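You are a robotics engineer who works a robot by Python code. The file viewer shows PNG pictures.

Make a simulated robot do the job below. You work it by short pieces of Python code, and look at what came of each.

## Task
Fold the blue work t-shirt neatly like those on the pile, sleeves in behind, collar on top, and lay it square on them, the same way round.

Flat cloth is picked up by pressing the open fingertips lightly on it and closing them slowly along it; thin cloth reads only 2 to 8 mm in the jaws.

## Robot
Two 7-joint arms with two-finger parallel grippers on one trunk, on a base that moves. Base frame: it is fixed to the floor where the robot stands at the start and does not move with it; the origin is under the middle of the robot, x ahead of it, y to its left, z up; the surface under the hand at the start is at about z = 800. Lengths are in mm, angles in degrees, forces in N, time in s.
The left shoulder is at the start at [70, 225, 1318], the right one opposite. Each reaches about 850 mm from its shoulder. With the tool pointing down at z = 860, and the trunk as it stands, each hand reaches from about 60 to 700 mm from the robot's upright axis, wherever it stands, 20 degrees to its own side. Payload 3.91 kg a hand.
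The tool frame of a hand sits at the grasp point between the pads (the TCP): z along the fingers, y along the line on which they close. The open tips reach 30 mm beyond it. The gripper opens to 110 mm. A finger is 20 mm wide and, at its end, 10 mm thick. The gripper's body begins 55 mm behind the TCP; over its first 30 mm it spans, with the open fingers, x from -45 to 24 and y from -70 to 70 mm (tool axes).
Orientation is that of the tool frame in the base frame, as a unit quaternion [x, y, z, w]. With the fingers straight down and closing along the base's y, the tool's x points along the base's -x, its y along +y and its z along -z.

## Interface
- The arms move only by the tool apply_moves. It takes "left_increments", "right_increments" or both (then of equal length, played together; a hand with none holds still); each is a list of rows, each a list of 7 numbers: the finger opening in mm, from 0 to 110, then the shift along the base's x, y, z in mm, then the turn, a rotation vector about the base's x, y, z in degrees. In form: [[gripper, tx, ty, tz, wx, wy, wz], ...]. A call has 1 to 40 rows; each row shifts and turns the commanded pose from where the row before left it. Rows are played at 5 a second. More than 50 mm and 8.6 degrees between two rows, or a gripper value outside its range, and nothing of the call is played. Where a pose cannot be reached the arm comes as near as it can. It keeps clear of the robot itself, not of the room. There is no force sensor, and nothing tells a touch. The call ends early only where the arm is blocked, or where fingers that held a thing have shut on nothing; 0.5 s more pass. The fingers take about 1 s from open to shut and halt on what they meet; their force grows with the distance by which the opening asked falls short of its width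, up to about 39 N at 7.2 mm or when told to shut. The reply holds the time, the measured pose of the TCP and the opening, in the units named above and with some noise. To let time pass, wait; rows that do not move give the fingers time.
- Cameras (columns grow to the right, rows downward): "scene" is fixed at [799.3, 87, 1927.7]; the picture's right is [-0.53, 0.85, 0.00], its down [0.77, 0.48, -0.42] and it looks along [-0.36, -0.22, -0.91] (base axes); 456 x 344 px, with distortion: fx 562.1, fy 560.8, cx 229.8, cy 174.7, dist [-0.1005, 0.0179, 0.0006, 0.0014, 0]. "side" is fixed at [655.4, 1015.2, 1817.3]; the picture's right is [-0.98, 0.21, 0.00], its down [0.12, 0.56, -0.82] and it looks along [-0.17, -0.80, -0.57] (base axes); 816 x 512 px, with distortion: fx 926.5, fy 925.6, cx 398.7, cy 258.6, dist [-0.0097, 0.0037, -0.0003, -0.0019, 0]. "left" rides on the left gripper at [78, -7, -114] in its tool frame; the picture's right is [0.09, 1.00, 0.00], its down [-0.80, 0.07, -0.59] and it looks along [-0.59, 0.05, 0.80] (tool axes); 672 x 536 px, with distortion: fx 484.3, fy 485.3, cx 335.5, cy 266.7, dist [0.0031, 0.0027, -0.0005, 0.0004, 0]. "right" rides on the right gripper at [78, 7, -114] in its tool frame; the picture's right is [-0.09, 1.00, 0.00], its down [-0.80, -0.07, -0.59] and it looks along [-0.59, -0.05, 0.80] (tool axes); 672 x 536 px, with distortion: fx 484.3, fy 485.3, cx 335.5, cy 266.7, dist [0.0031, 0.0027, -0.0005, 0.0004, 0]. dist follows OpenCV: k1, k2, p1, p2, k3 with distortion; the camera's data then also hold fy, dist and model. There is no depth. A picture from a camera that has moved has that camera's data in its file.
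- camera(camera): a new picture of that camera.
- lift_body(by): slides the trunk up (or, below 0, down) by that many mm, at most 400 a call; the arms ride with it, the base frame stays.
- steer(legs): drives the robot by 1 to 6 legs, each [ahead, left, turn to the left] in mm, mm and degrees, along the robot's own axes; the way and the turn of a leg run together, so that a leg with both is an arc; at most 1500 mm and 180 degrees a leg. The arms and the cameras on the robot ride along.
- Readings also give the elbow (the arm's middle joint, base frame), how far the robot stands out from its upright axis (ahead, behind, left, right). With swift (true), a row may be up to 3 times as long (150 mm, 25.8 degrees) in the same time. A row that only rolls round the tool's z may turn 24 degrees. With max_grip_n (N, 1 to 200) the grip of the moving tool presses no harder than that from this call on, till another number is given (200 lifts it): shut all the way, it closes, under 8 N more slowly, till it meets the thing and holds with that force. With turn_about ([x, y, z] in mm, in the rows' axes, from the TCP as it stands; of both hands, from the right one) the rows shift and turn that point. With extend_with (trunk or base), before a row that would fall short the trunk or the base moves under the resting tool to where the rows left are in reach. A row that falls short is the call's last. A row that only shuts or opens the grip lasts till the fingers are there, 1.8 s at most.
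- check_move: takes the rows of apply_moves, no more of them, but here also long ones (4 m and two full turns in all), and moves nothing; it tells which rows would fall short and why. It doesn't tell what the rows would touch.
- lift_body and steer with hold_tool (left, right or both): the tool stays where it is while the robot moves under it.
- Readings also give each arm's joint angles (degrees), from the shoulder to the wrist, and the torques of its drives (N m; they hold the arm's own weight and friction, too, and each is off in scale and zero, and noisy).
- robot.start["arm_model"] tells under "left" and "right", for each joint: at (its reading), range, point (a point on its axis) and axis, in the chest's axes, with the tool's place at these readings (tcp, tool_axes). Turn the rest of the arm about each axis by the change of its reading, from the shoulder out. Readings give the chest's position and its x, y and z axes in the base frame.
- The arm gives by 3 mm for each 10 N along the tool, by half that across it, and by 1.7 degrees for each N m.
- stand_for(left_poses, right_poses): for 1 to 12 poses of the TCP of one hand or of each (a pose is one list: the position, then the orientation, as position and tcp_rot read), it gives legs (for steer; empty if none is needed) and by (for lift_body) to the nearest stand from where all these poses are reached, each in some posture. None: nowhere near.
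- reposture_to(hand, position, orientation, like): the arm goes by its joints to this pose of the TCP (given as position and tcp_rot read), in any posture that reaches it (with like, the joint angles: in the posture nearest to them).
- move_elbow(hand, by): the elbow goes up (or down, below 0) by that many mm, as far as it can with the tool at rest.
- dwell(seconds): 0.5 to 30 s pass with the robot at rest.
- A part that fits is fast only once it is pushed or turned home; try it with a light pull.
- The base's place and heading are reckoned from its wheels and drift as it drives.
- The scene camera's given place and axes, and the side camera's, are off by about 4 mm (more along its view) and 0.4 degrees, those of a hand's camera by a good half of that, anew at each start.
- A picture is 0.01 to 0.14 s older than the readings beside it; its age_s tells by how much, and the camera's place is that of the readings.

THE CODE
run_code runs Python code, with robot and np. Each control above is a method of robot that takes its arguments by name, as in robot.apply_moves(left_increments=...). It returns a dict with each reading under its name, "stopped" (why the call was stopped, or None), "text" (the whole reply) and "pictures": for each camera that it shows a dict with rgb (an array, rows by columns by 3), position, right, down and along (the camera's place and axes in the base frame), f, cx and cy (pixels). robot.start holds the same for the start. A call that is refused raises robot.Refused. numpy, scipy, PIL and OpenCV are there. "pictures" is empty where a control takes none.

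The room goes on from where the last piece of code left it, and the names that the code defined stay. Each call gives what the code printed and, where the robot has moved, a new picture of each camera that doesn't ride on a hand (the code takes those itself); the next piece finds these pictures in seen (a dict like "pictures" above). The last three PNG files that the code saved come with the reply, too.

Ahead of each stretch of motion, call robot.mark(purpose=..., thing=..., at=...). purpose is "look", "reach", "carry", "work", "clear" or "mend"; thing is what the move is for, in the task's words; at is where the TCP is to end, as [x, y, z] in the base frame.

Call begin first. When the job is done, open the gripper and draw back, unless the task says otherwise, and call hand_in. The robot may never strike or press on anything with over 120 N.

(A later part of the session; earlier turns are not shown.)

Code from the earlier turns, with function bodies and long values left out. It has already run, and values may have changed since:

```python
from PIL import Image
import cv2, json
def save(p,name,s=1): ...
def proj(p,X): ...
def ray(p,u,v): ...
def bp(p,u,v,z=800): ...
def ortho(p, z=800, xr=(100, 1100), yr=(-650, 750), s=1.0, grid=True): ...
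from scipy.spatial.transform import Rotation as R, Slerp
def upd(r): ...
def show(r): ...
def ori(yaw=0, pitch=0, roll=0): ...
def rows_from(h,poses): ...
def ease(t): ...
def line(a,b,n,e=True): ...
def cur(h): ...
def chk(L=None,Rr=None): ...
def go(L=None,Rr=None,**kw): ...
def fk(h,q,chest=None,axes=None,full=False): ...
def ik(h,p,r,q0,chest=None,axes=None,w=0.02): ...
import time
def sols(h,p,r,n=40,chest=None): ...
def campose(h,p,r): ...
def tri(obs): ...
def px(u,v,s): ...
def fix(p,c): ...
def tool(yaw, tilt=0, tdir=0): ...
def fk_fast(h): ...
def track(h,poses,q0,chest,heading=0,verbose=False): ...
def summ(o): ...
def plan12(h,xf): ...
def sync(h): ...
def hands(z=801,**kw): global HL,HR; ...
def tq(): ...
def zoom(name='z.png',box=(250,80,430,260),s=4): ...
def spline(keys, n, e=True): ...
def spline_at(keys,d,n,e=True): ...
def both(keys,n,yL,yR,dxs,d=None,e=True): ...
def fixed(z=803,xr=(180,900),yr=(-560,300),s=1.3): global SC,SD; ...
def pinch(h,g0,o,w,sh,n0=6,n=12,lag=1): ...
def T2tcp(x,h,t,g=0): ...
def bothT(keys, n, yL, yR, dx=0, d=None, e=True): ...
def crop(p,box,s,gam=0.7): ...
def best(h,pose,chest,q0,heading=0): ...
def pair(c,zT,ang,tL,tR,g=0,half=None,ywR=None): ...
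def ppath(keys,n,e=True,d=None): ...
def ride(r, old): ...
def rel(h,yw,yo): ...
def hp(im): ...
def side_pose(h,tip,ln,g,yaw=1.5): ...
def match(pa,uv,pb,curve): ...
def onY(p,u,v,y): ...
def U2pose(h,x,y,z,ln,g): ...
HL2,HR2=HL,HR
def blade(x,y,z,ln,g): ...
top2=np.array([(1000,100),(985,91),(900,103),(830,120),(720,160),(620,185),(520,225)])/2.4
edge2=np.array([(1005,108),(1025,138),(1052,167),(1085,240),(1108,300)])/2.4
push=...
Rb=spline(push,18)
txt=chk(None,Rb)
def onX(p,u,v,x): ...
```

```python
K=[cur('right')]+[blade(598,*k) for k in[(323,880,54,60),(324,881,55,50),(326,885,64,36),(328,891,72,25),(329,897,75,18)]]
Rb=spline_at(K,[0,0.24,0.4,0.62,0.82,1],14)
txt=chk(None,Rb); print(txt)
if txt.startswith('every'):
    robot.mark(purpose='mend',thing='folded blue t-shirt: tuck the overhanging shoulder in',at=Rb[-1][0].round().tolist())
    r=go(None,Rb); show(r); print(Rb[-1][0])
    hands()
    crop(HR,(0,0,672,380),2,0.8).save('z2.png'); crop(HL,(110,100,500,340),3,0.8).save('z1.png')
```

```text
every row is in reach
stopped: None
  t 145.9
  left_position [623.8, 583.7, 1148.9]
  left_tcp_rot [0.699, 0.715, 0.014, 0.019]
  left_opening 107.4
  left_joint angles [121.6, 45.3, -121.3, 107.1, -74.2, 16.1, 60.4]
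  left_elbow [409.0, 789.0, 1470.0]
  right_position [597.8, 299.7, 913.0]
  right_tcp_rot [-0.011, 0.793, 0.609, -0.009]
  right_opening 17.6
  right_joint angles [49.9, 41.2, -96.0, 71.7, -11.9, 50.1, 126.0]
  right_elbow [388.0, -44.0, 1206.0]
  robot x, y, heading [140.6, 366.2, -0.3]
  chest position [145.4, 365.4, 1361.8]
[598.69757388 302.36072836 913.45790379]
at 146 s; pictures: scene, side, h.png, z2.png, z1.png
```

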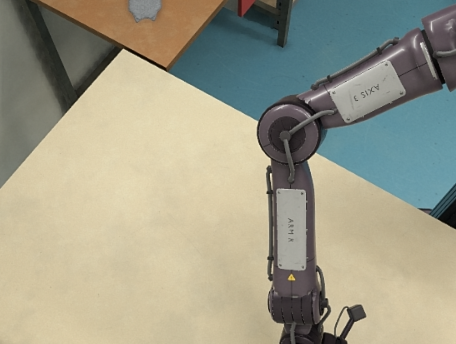

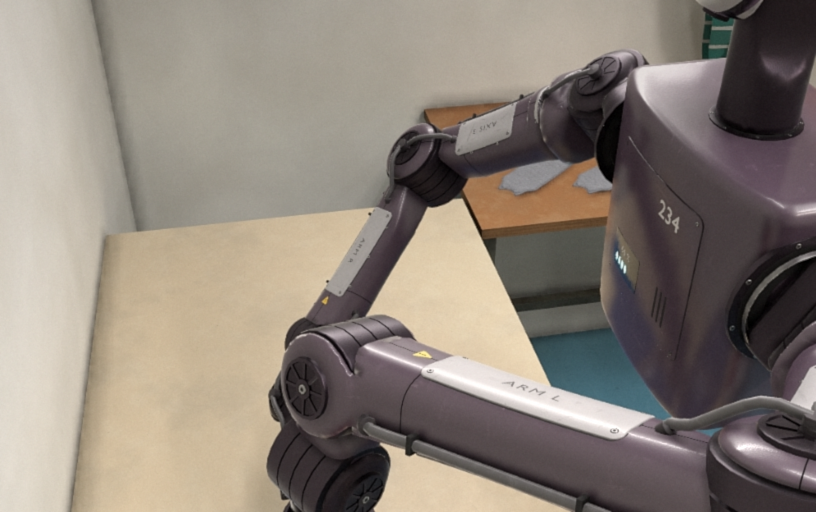

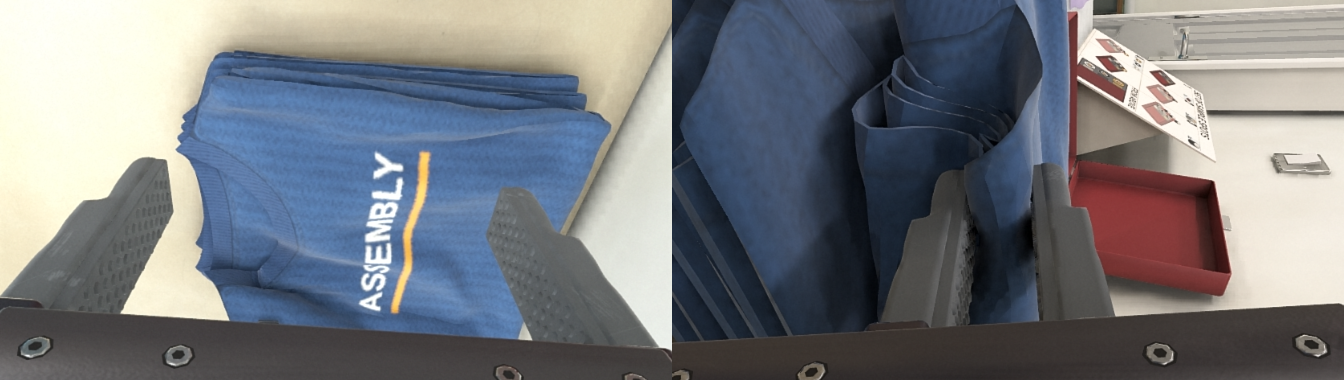

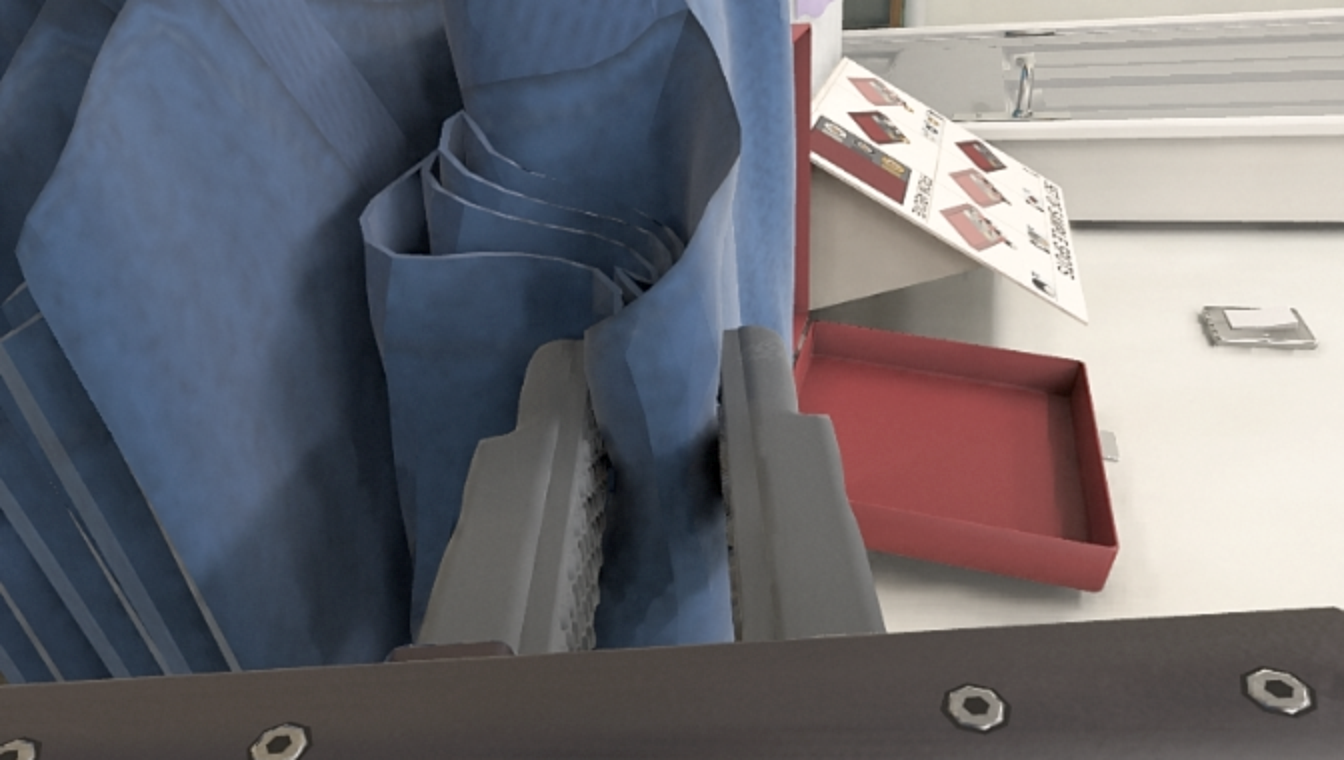

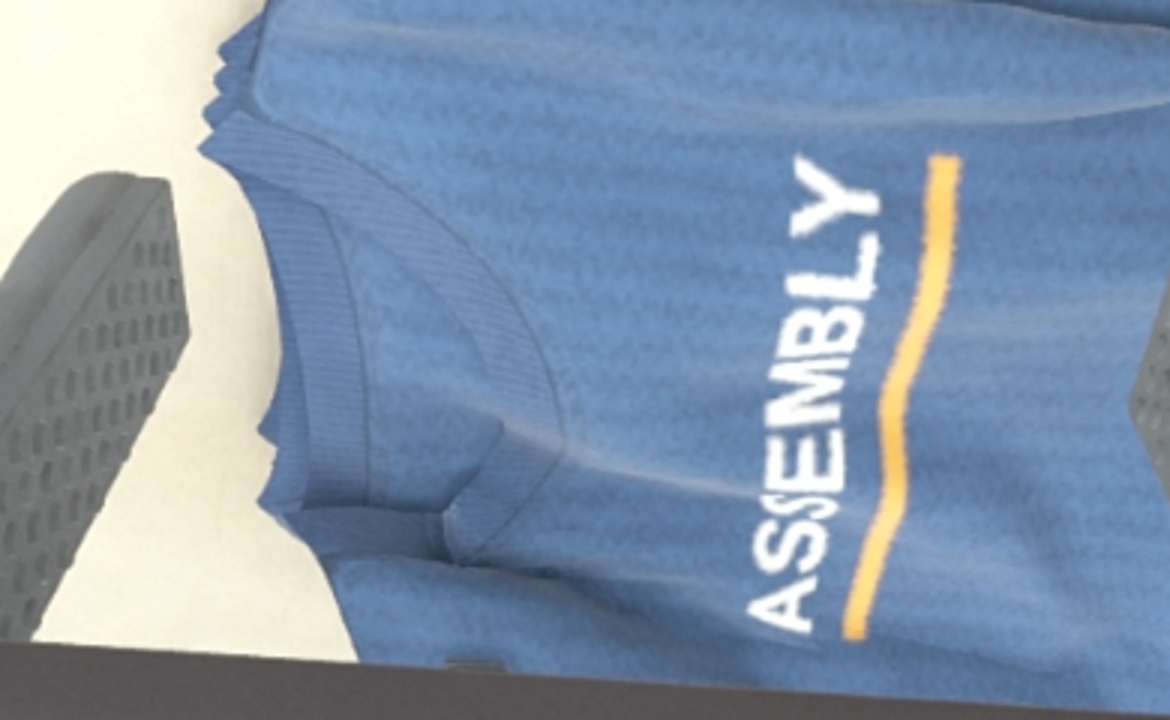

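```python
K=[cur('right')]+[blade(598,*k) for k in[(327,908,73,14),(322,924,70,14)]]
Rb=spline(K,7)
txt=chk(None,Rb); print(txt)
if txt.startswith('every'):
    robot.mark(purpose='mend',thing='folded blue t-shirt: tuck the overhanging shoulder in',at=Rb[-1][0].round().tolist())
    r=go(None,Rb); show(r); print(Rb[-1][0])
    hands()
    crop(HR,(0,0,672,380),2,0.8).save('z2.png'); crop(HL,(110,100,500,340),3,0.8).save('z1.png')
```

```text
every row is in reach
stopped: None
  t 147.8
  left_position [623.8, 583.7, 1148.9]
  left_tcp_rot [0.699, 0.715, 0.014, 0.019]
  left_opening 107.4
  left_joint angles [121.6, 45.3, -121.3, 107.1, -74.3, 16.1, 60.4]
  left_elbow [409.0, 790.0, 1470.0]
  right_position [597.7, 292.3, 940.4]
  right_tcp_rot [-0.008, 0.819, 0.574, -0.01]
  right_opening 13.0
  right_joint angles [56.1, 46.4, -99.2, 80.9, -14.0, 43.5, 129.2]
  right_elbow [388.0, -65.0, 1236.0]
  robot x, y, heading [140.6, 366.2, -0.3]
  chest position [145.4, 365.4, 1361.7]
[598.67527725 296.21220224 940.83845265]
at 148 s; pictures: scene, side, h.png, z2.png, z1.png
```

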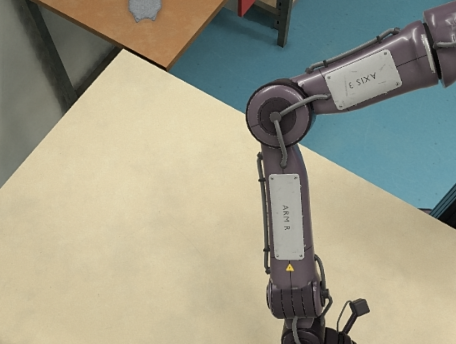

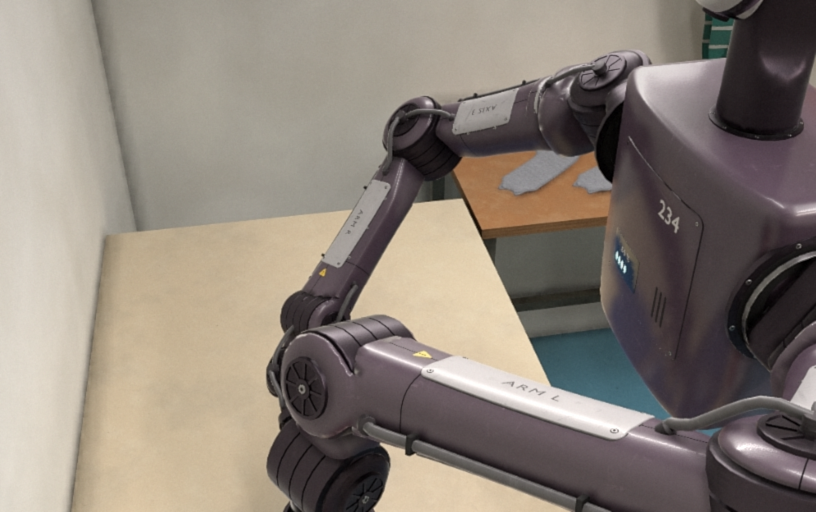

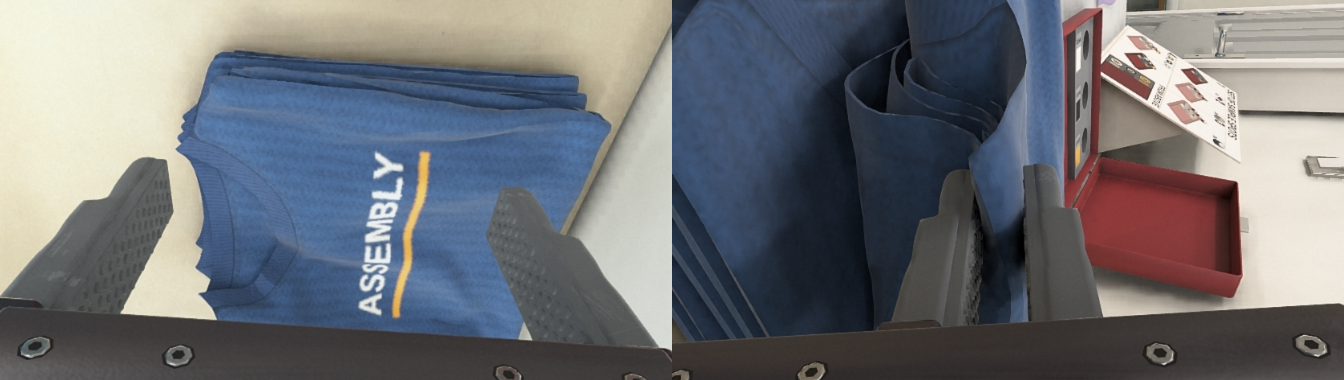

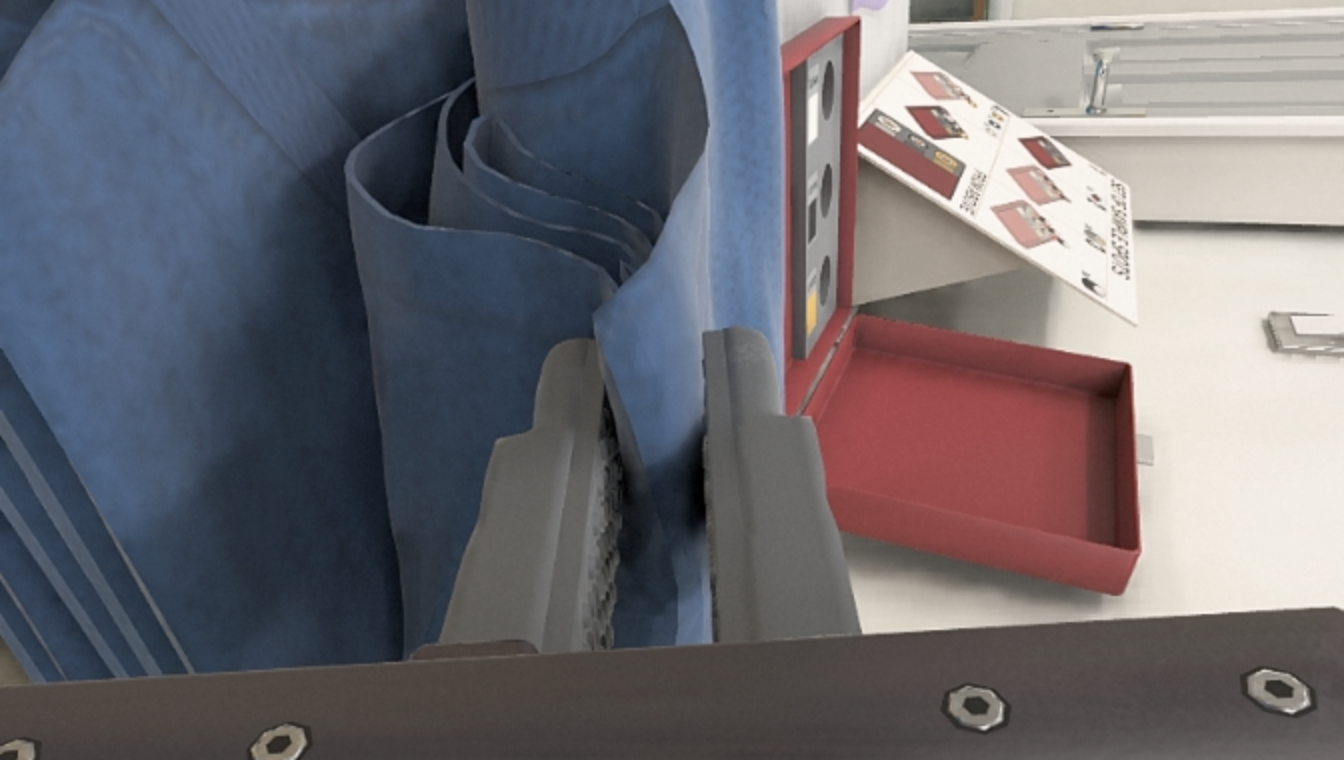

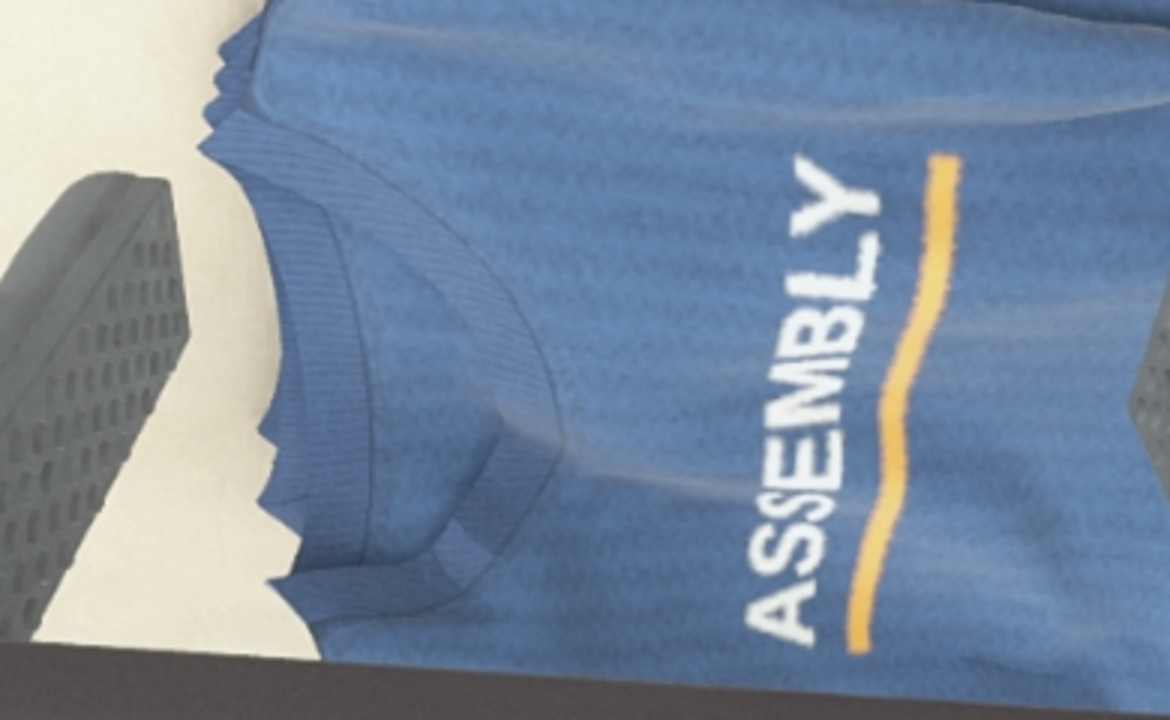

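```python
K=[cur('right')]+[blade(598,*k) for k in[(305,900,67,14),(290,880,64,16),(280,874,60,45),(262,868,54,72)]]
Rb=spline_at(K,[0,0.25,0.5,0.72,1],15)
txt=chk(None,Rb); print(txt)
if txt.startswith('every'):
    robot.mark(purpose='mend',thing='folded blue t-shirt: lay the lower edge flat again',at=Rb[-1][0].round().tolist())
    r=go(None,Rb); show(r); print(Rb[-1][0])
    hands()
    crop(HR,(0,0,672,380),2,0.8).save('z2.png'); crop(HL,(110,100,500,340),3,0.8).save('z1.png')
```

```text
every row is in reach
stopped: None
  t 151.7
  left_position [623.8, 583.5, 1149.0]
  left_tcp_rot [0.699, 0.715, 0.014, 0.019]
  left_opening 107.4
  left_joint angles [121.6, 45.3, -121.3, 107.1, -74.2, 16.1, 60.4]
  left_elbow [409.0, 789.0, 1470.0]
  right_position [596.6, 255.5, 914.1]
  right_tcp_rot [-0.009, 0.89, 0.455, -0.007]
  right_opening 72.2
  right_joint angles [62.6, 48.7, -104.0, 84.2, -23.7, 31.8, 126.3]
  right_elbow [393.0, -74.0, 1260.0]
  robot x, y, heading [140.6, 366.2, -0.3]
  chest position [145.4, 365.3, 1361.7]
[598.08141661 258.89082505 914.75816937]
at 152 s; pictures: scene, side, h.png, z2.png, z1.png
```

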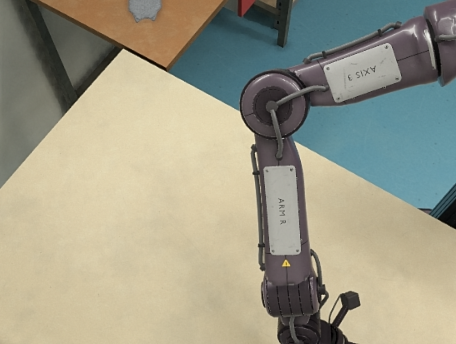

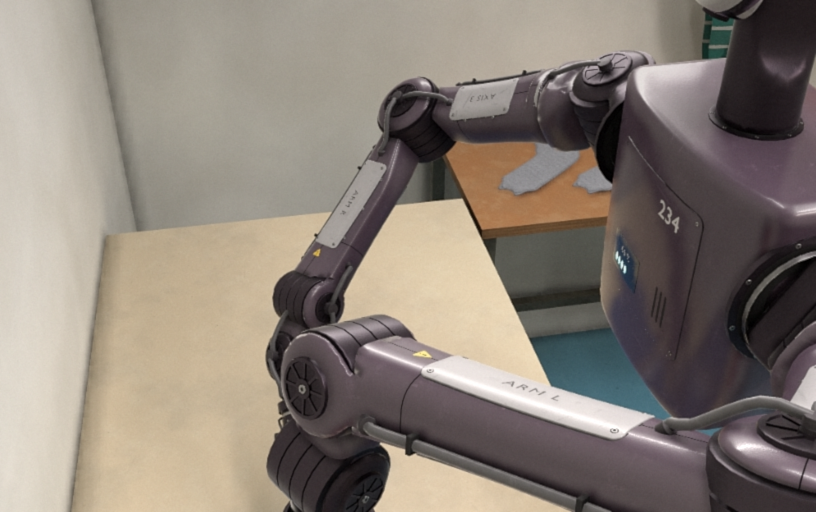

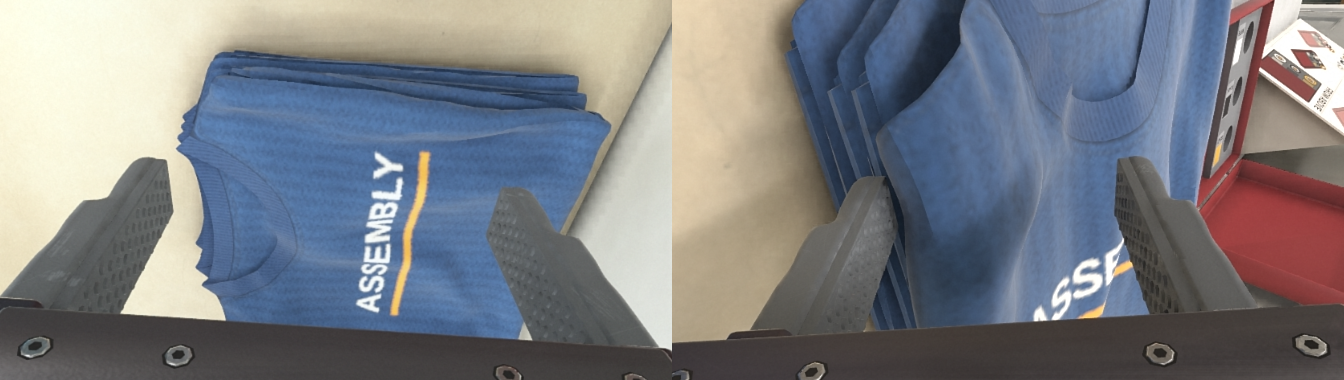

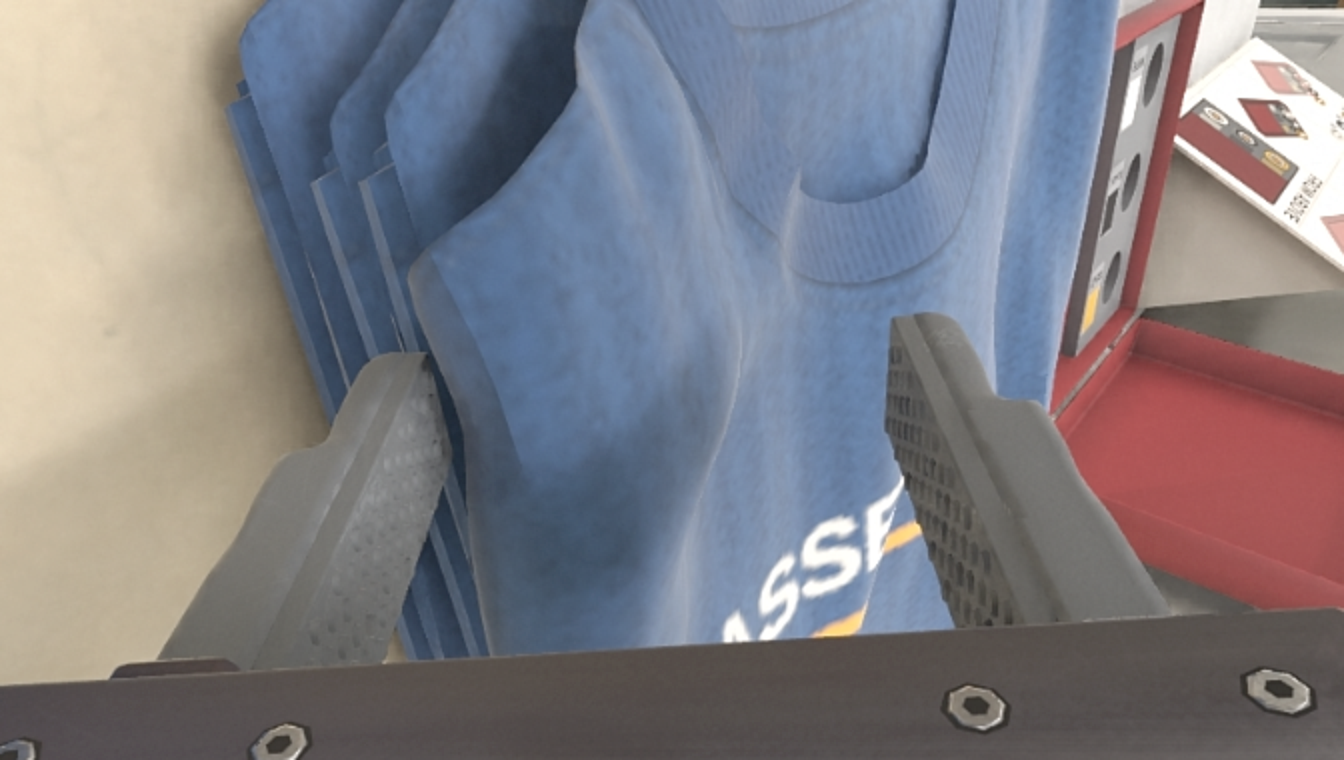

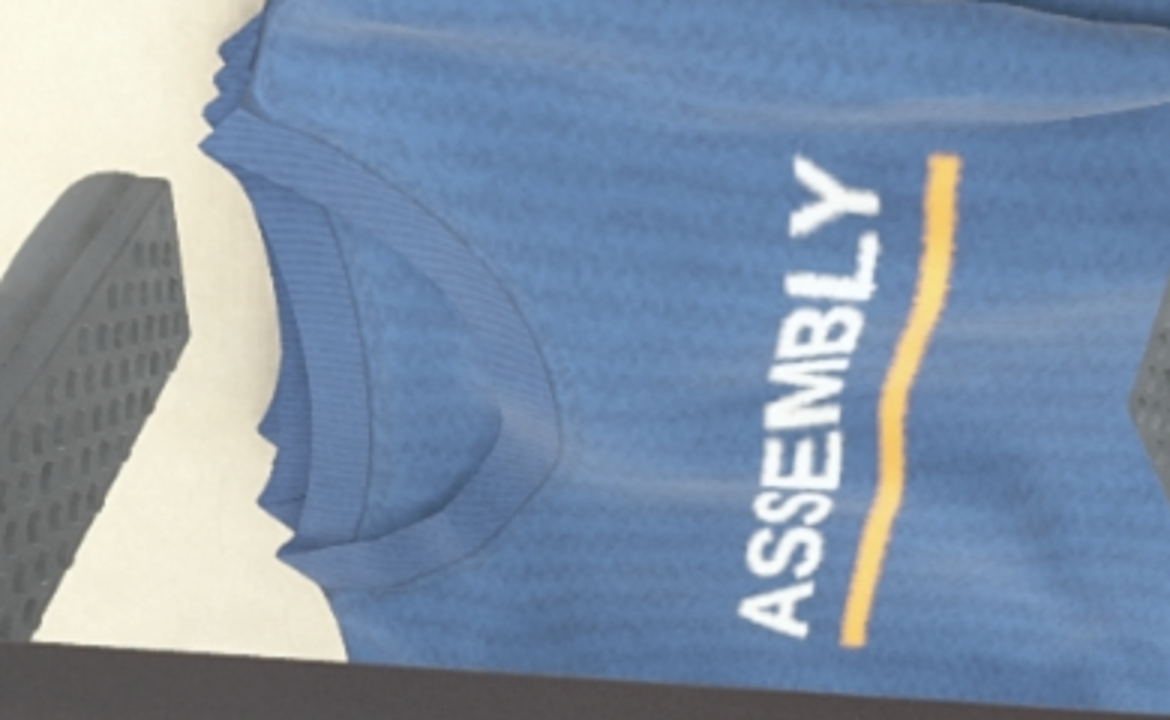

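```python
HRa=HR
Rb=line(cur('right'),blade(598,232,866,50,80),6)
robot.mark(purpose='clear',thing='folded blue t-shirt, shoulder edge',at=Rb[-1][0].round().tolist())
r=go(None,Rb); show(r)
hands()
crop(HR,(0,0,672,380),2,0.8).save('z2.png'); crop(HL,(110,100,500,340),3,0.8).save('z1.png')
```

```text
stopped: None
  t 153.1
  left_position [623.8, 583.4, 1148.9]
  left_tcp_rot [0.699, 0.715, 0.014, 0.019]
  left_opening 107.4
  left_joint angles [121.6, 45.3, -121.3, 107.1, -74.2, 16.0, 60.4]
  left_elbow [409.0, 790.0, 1470.0]
  right_position [597.1, 231.4, 915.3]
  right_tcp_rot [-0.008, 0.906, 0.424, -0.008]
  right_opening 79.2
  right_joint angles [66.2, 50.8, -106.9, 85.6, -25.8, 30.4, 126.3]
  right_elbow [391.0, -82.0, 1274.0]
  robot x, y, heading [140.6, 366.2, -0.3]
  chest position [145.4, 365.1, 1362.2]
at 153 s; pictures: scene, side, h.png, z2.png, z1.png
```

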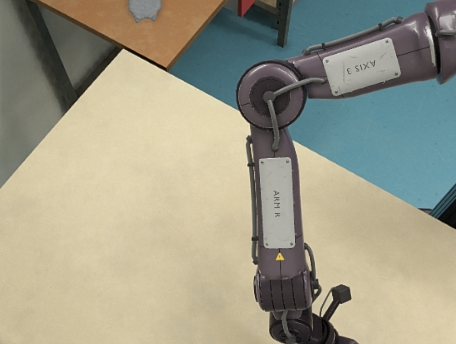

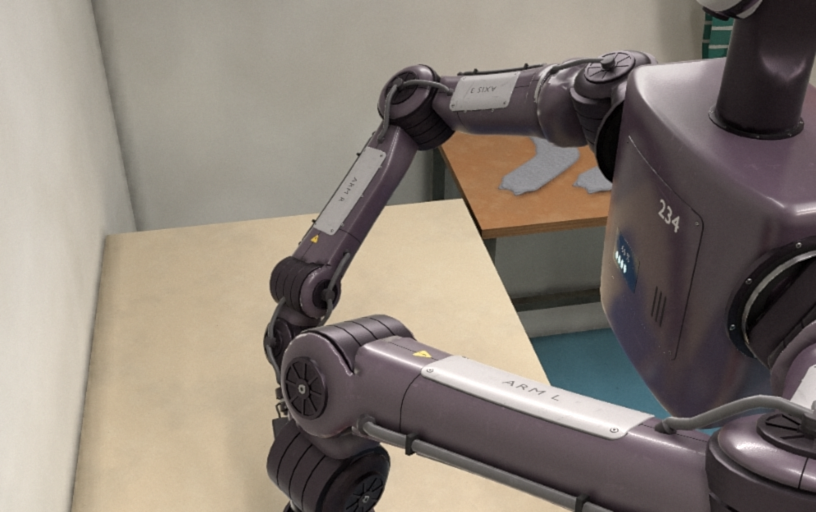

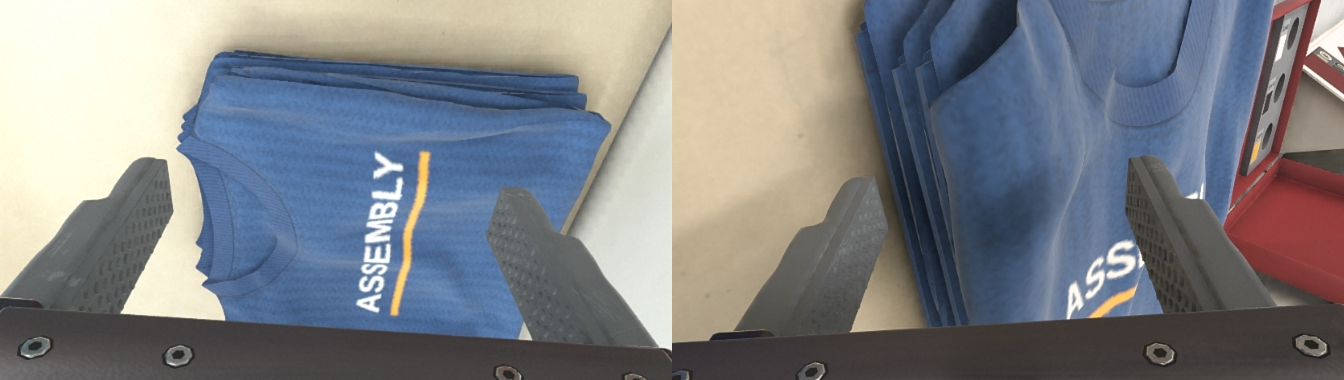

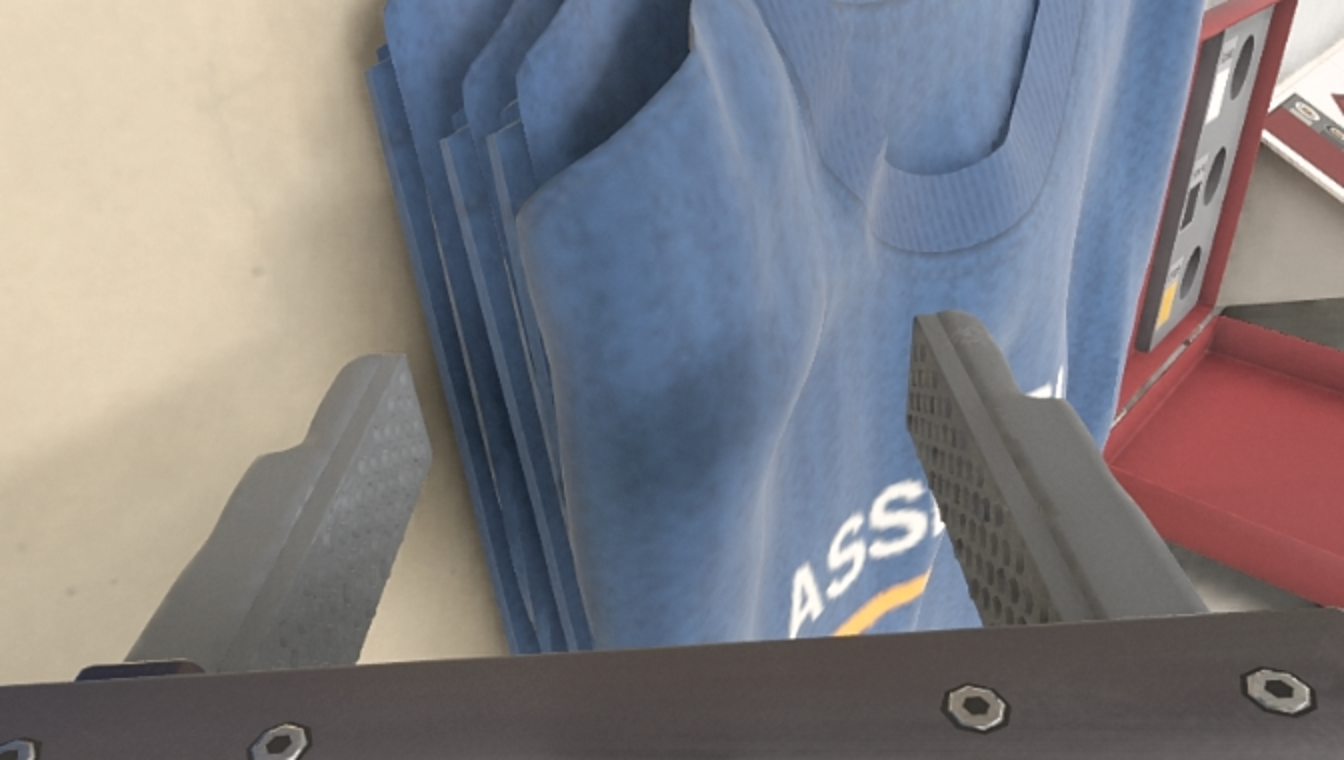

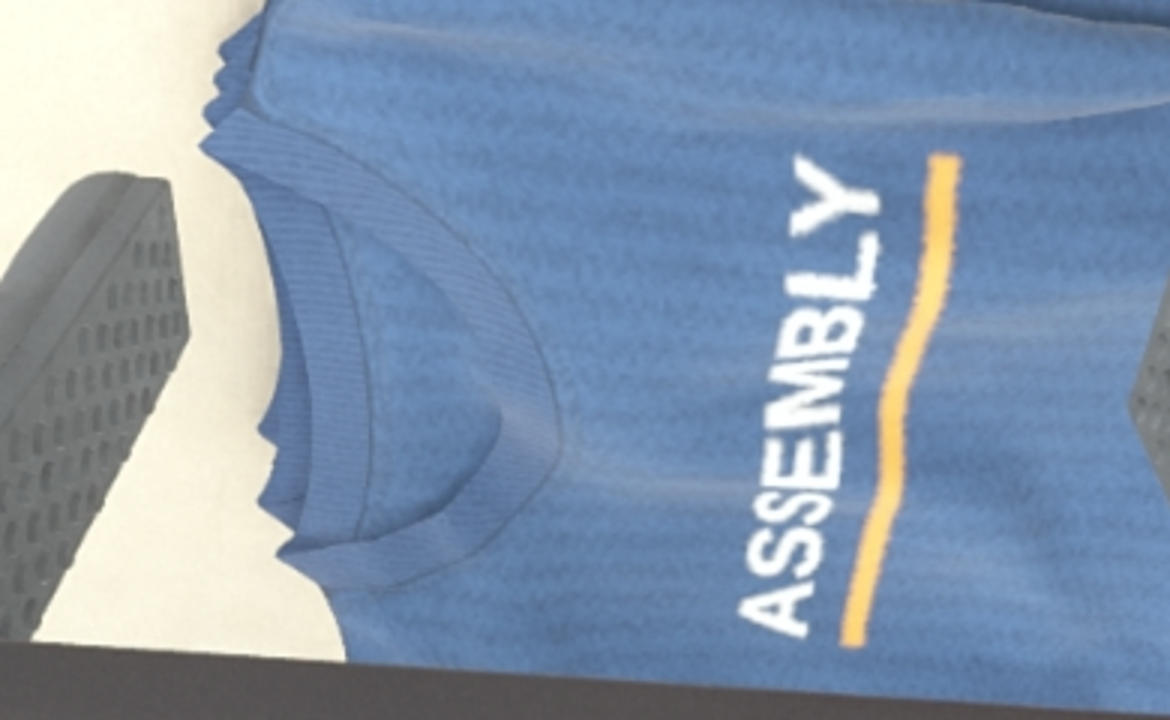

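```python
HRb=HR
K=[cur('right'),([575,215,1000],R.from_euler('x',32,degrees=True)*ori(0),95),([520,290,1140],R.from_euler('x',10,degrees=True)*ori(0,-4),110)]
Rb=spline(K,12)
txt=chk(None,Rb); print(txt)
if txt.startswith('every'):
    robot.mark(purpose='clear',thing='folded blue t-shirt on the pile',at=[520,290,1140])
    r=go(None,Rb); show(r)
    hands()
    crop(HR,(0,0,672,340),2,0.8).save('z2.png')
    a=ortho(HL,z=872,xr=(450,960),yr=(200,650),s=1.5); b=ortho(HR,z=872,xr=(450,960),yr=(200,650),s=1.5)
    Image.fromarray(np.hstack([a,b])).save('o.png')
```

```text
right hand would fall short: row 12 (row 12: joint 5, 7 at its end (1 is at the shoulder); short by 8.0 mm and 1.0 degrees; another posture of the arm reaches the last pose; with extend_with the robot looks for a place from which the rows are in reach)
at 153 s; pictures: scene, side
```

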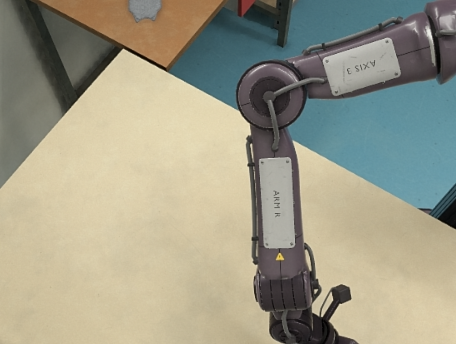

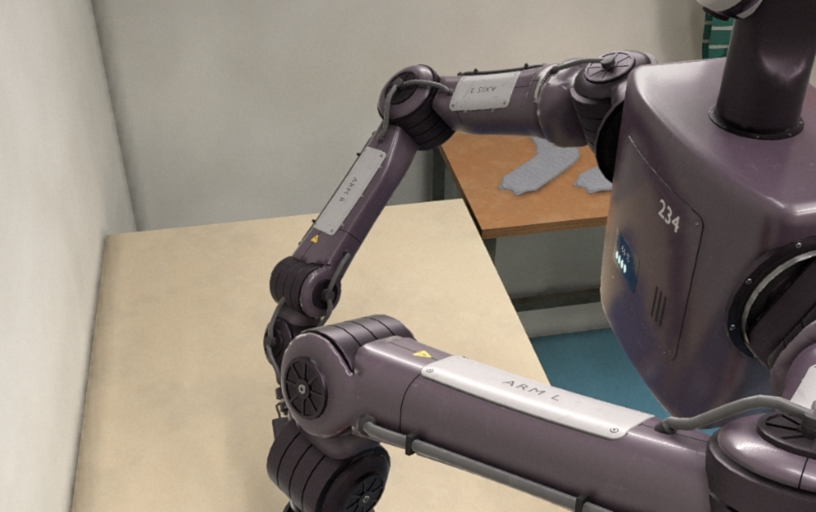

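```python
K=[cur('right'),([575,215,1000],R.from_euler('x',32,degrees=True)*ori(4),95),([525,265,1115],R.from_euler('x',12,degrees=True)*ori(10,-9),110)]
Rb=spline(K,11)
txt=chk(None,Rb); print(txt)
if txt.startswith('every'):
    robot.mark(purpose='clear',thing='folded blue t-shirt on the pile',at=[525,265,1115])
    r=go(None,Rb); show(r)
    hands()
    crop(HR,(0,0,672,340),2,0.8).save('z2.png')
    a=ortho(HL,z=872,xr=(450,960),yr=(200,650),s=1.5); b=ortho(HR,z=872,xr=(450,960),yr=(200,650),s=1.5)
    Image.fromarray(np.hstack([a,b])).save('o.png')
```

```text
every row is in reach
stopped: None
  t 155.9
  left_position [623.7, 583.5, 1148.9]
  left_tcp_rot [0.699, 0.715, 0.014, 0.019]
  left_opening 107.4
  left_joint angles [121.6, 45.2, -121.3, 107.1, -74.2, 16.1, 60.3]
  left_elbow [409.0, 789.0, 1470.0]
  right_position [524.1, 261.9, 1115.0]
  right_tcp_rot [-0.078, 0.987, 0.113, 0.086]
  right_opening 110.0
  right_joint angles [101.0, 49.5, -100.0, 130.8, -69.2, -2.4, 161.7]
  right_elbow [413.0, -77.0, 1399.0]
  robot x, y, heading [140.6, 366.2, -0.3]
  chest position [145.0, 365.3, 1361.9]
at 156 s; pictures: scene, side, h.png, z2.png, o.png
```

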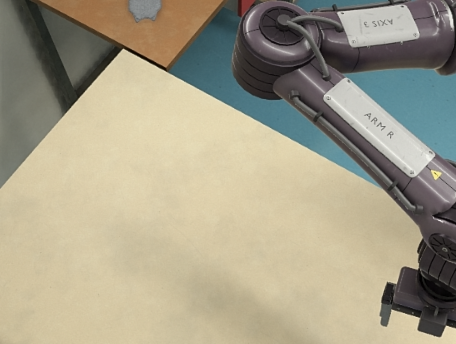

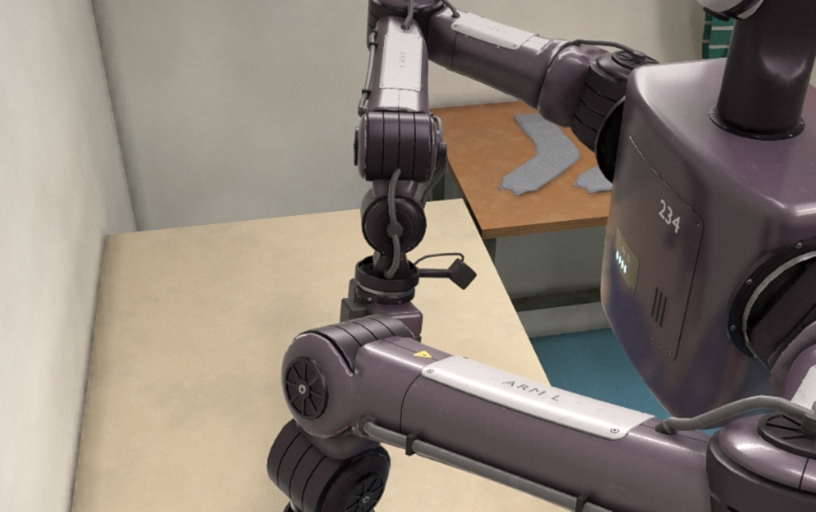

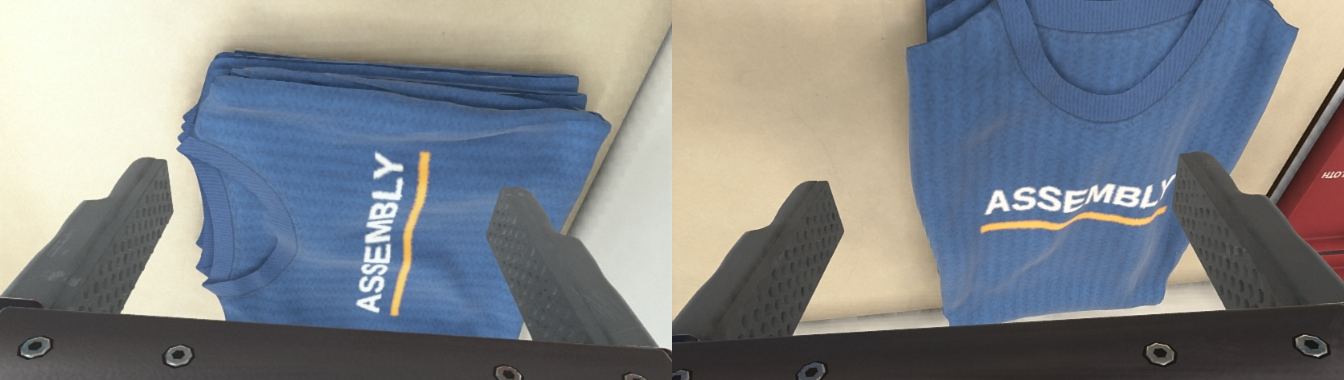

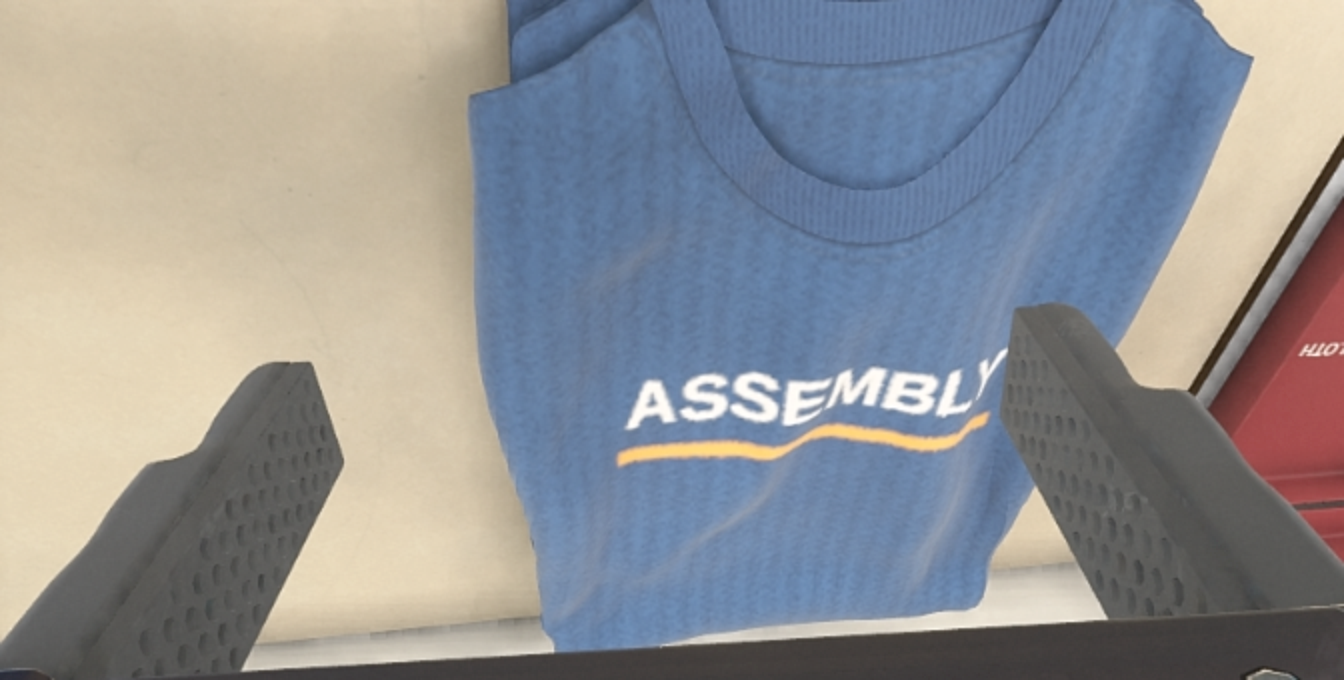

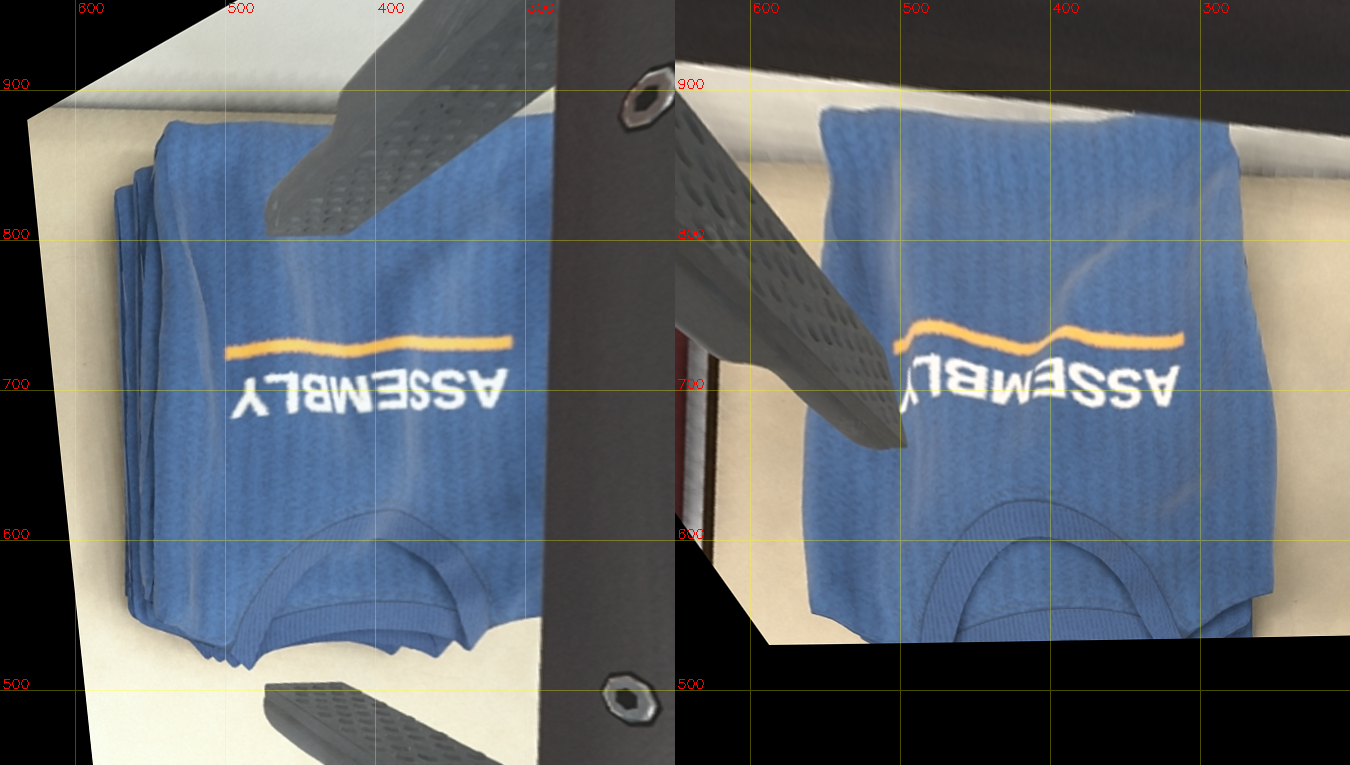

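```python
A=HR; time.sleep(1.0); hands()
print('change in picture',np.abs(cv2.GaussianBlur(A['rgb'].astype(np.float32),(0,0),2)-cv2.GaussianBlur(HR['rgb'].astype(np.float32),(0,0),2))[:320].max())
print('right shoulder corner',tri([(HR,470/2,96/2),(HRb,518/2,213/2)]))
print('left shoulder corner',tri([(HR,1252/2,57/2),(HL,213,77)]))
print('bar ends',tri([(HR,618/2,460/2),(HL,394,315)]),tri([(HR,988/2,419/2),(HL,425,153)]))
print('fold corner L',tri([(HR,980/2,604/2),(HL,609,124)]))
```

```text
change in picture 12.472748
right shoulder corner (array([568.7, 252.6, 867.9]), [[0.2, 2.0], [-1.7, -3.7]])
left shoulder corner (array([548.1, 548.8, 882.5]), [[-0.2, 0.2], [-0.2, -0.1]])
bar ends (array([732.3, 311.2, 874.8]), [[0.2, -0.5], [0.3, 0.3]]) (array([723.7, 501.1, 877.8]), [[0.2, -0.4], [0.4, 0.2]])
fold corner L (array([867.3, 542.7, 885.4]), [[-0.0, 0.1], [-0.1, -0.2]])
at 156 s; pictures: h.png
```

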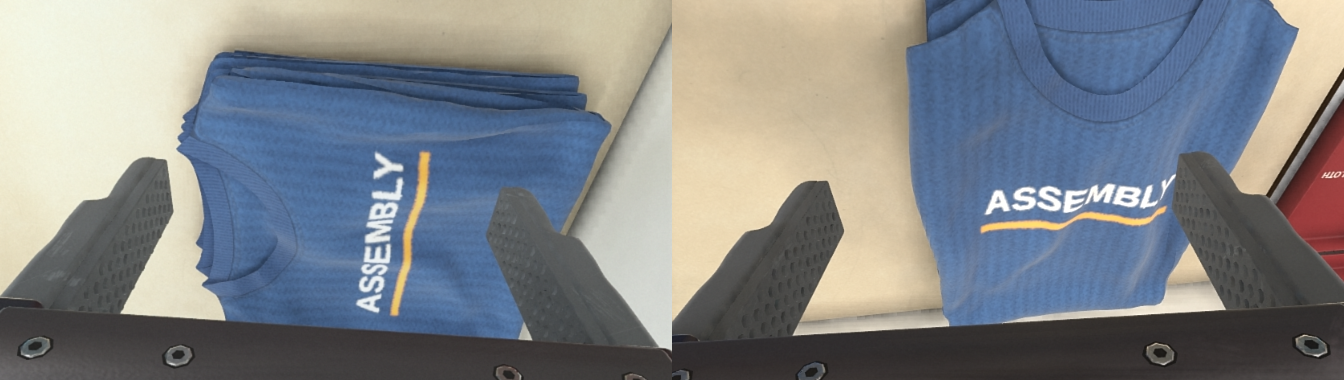

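Request:
hand_in()

```text
Handed in.
```

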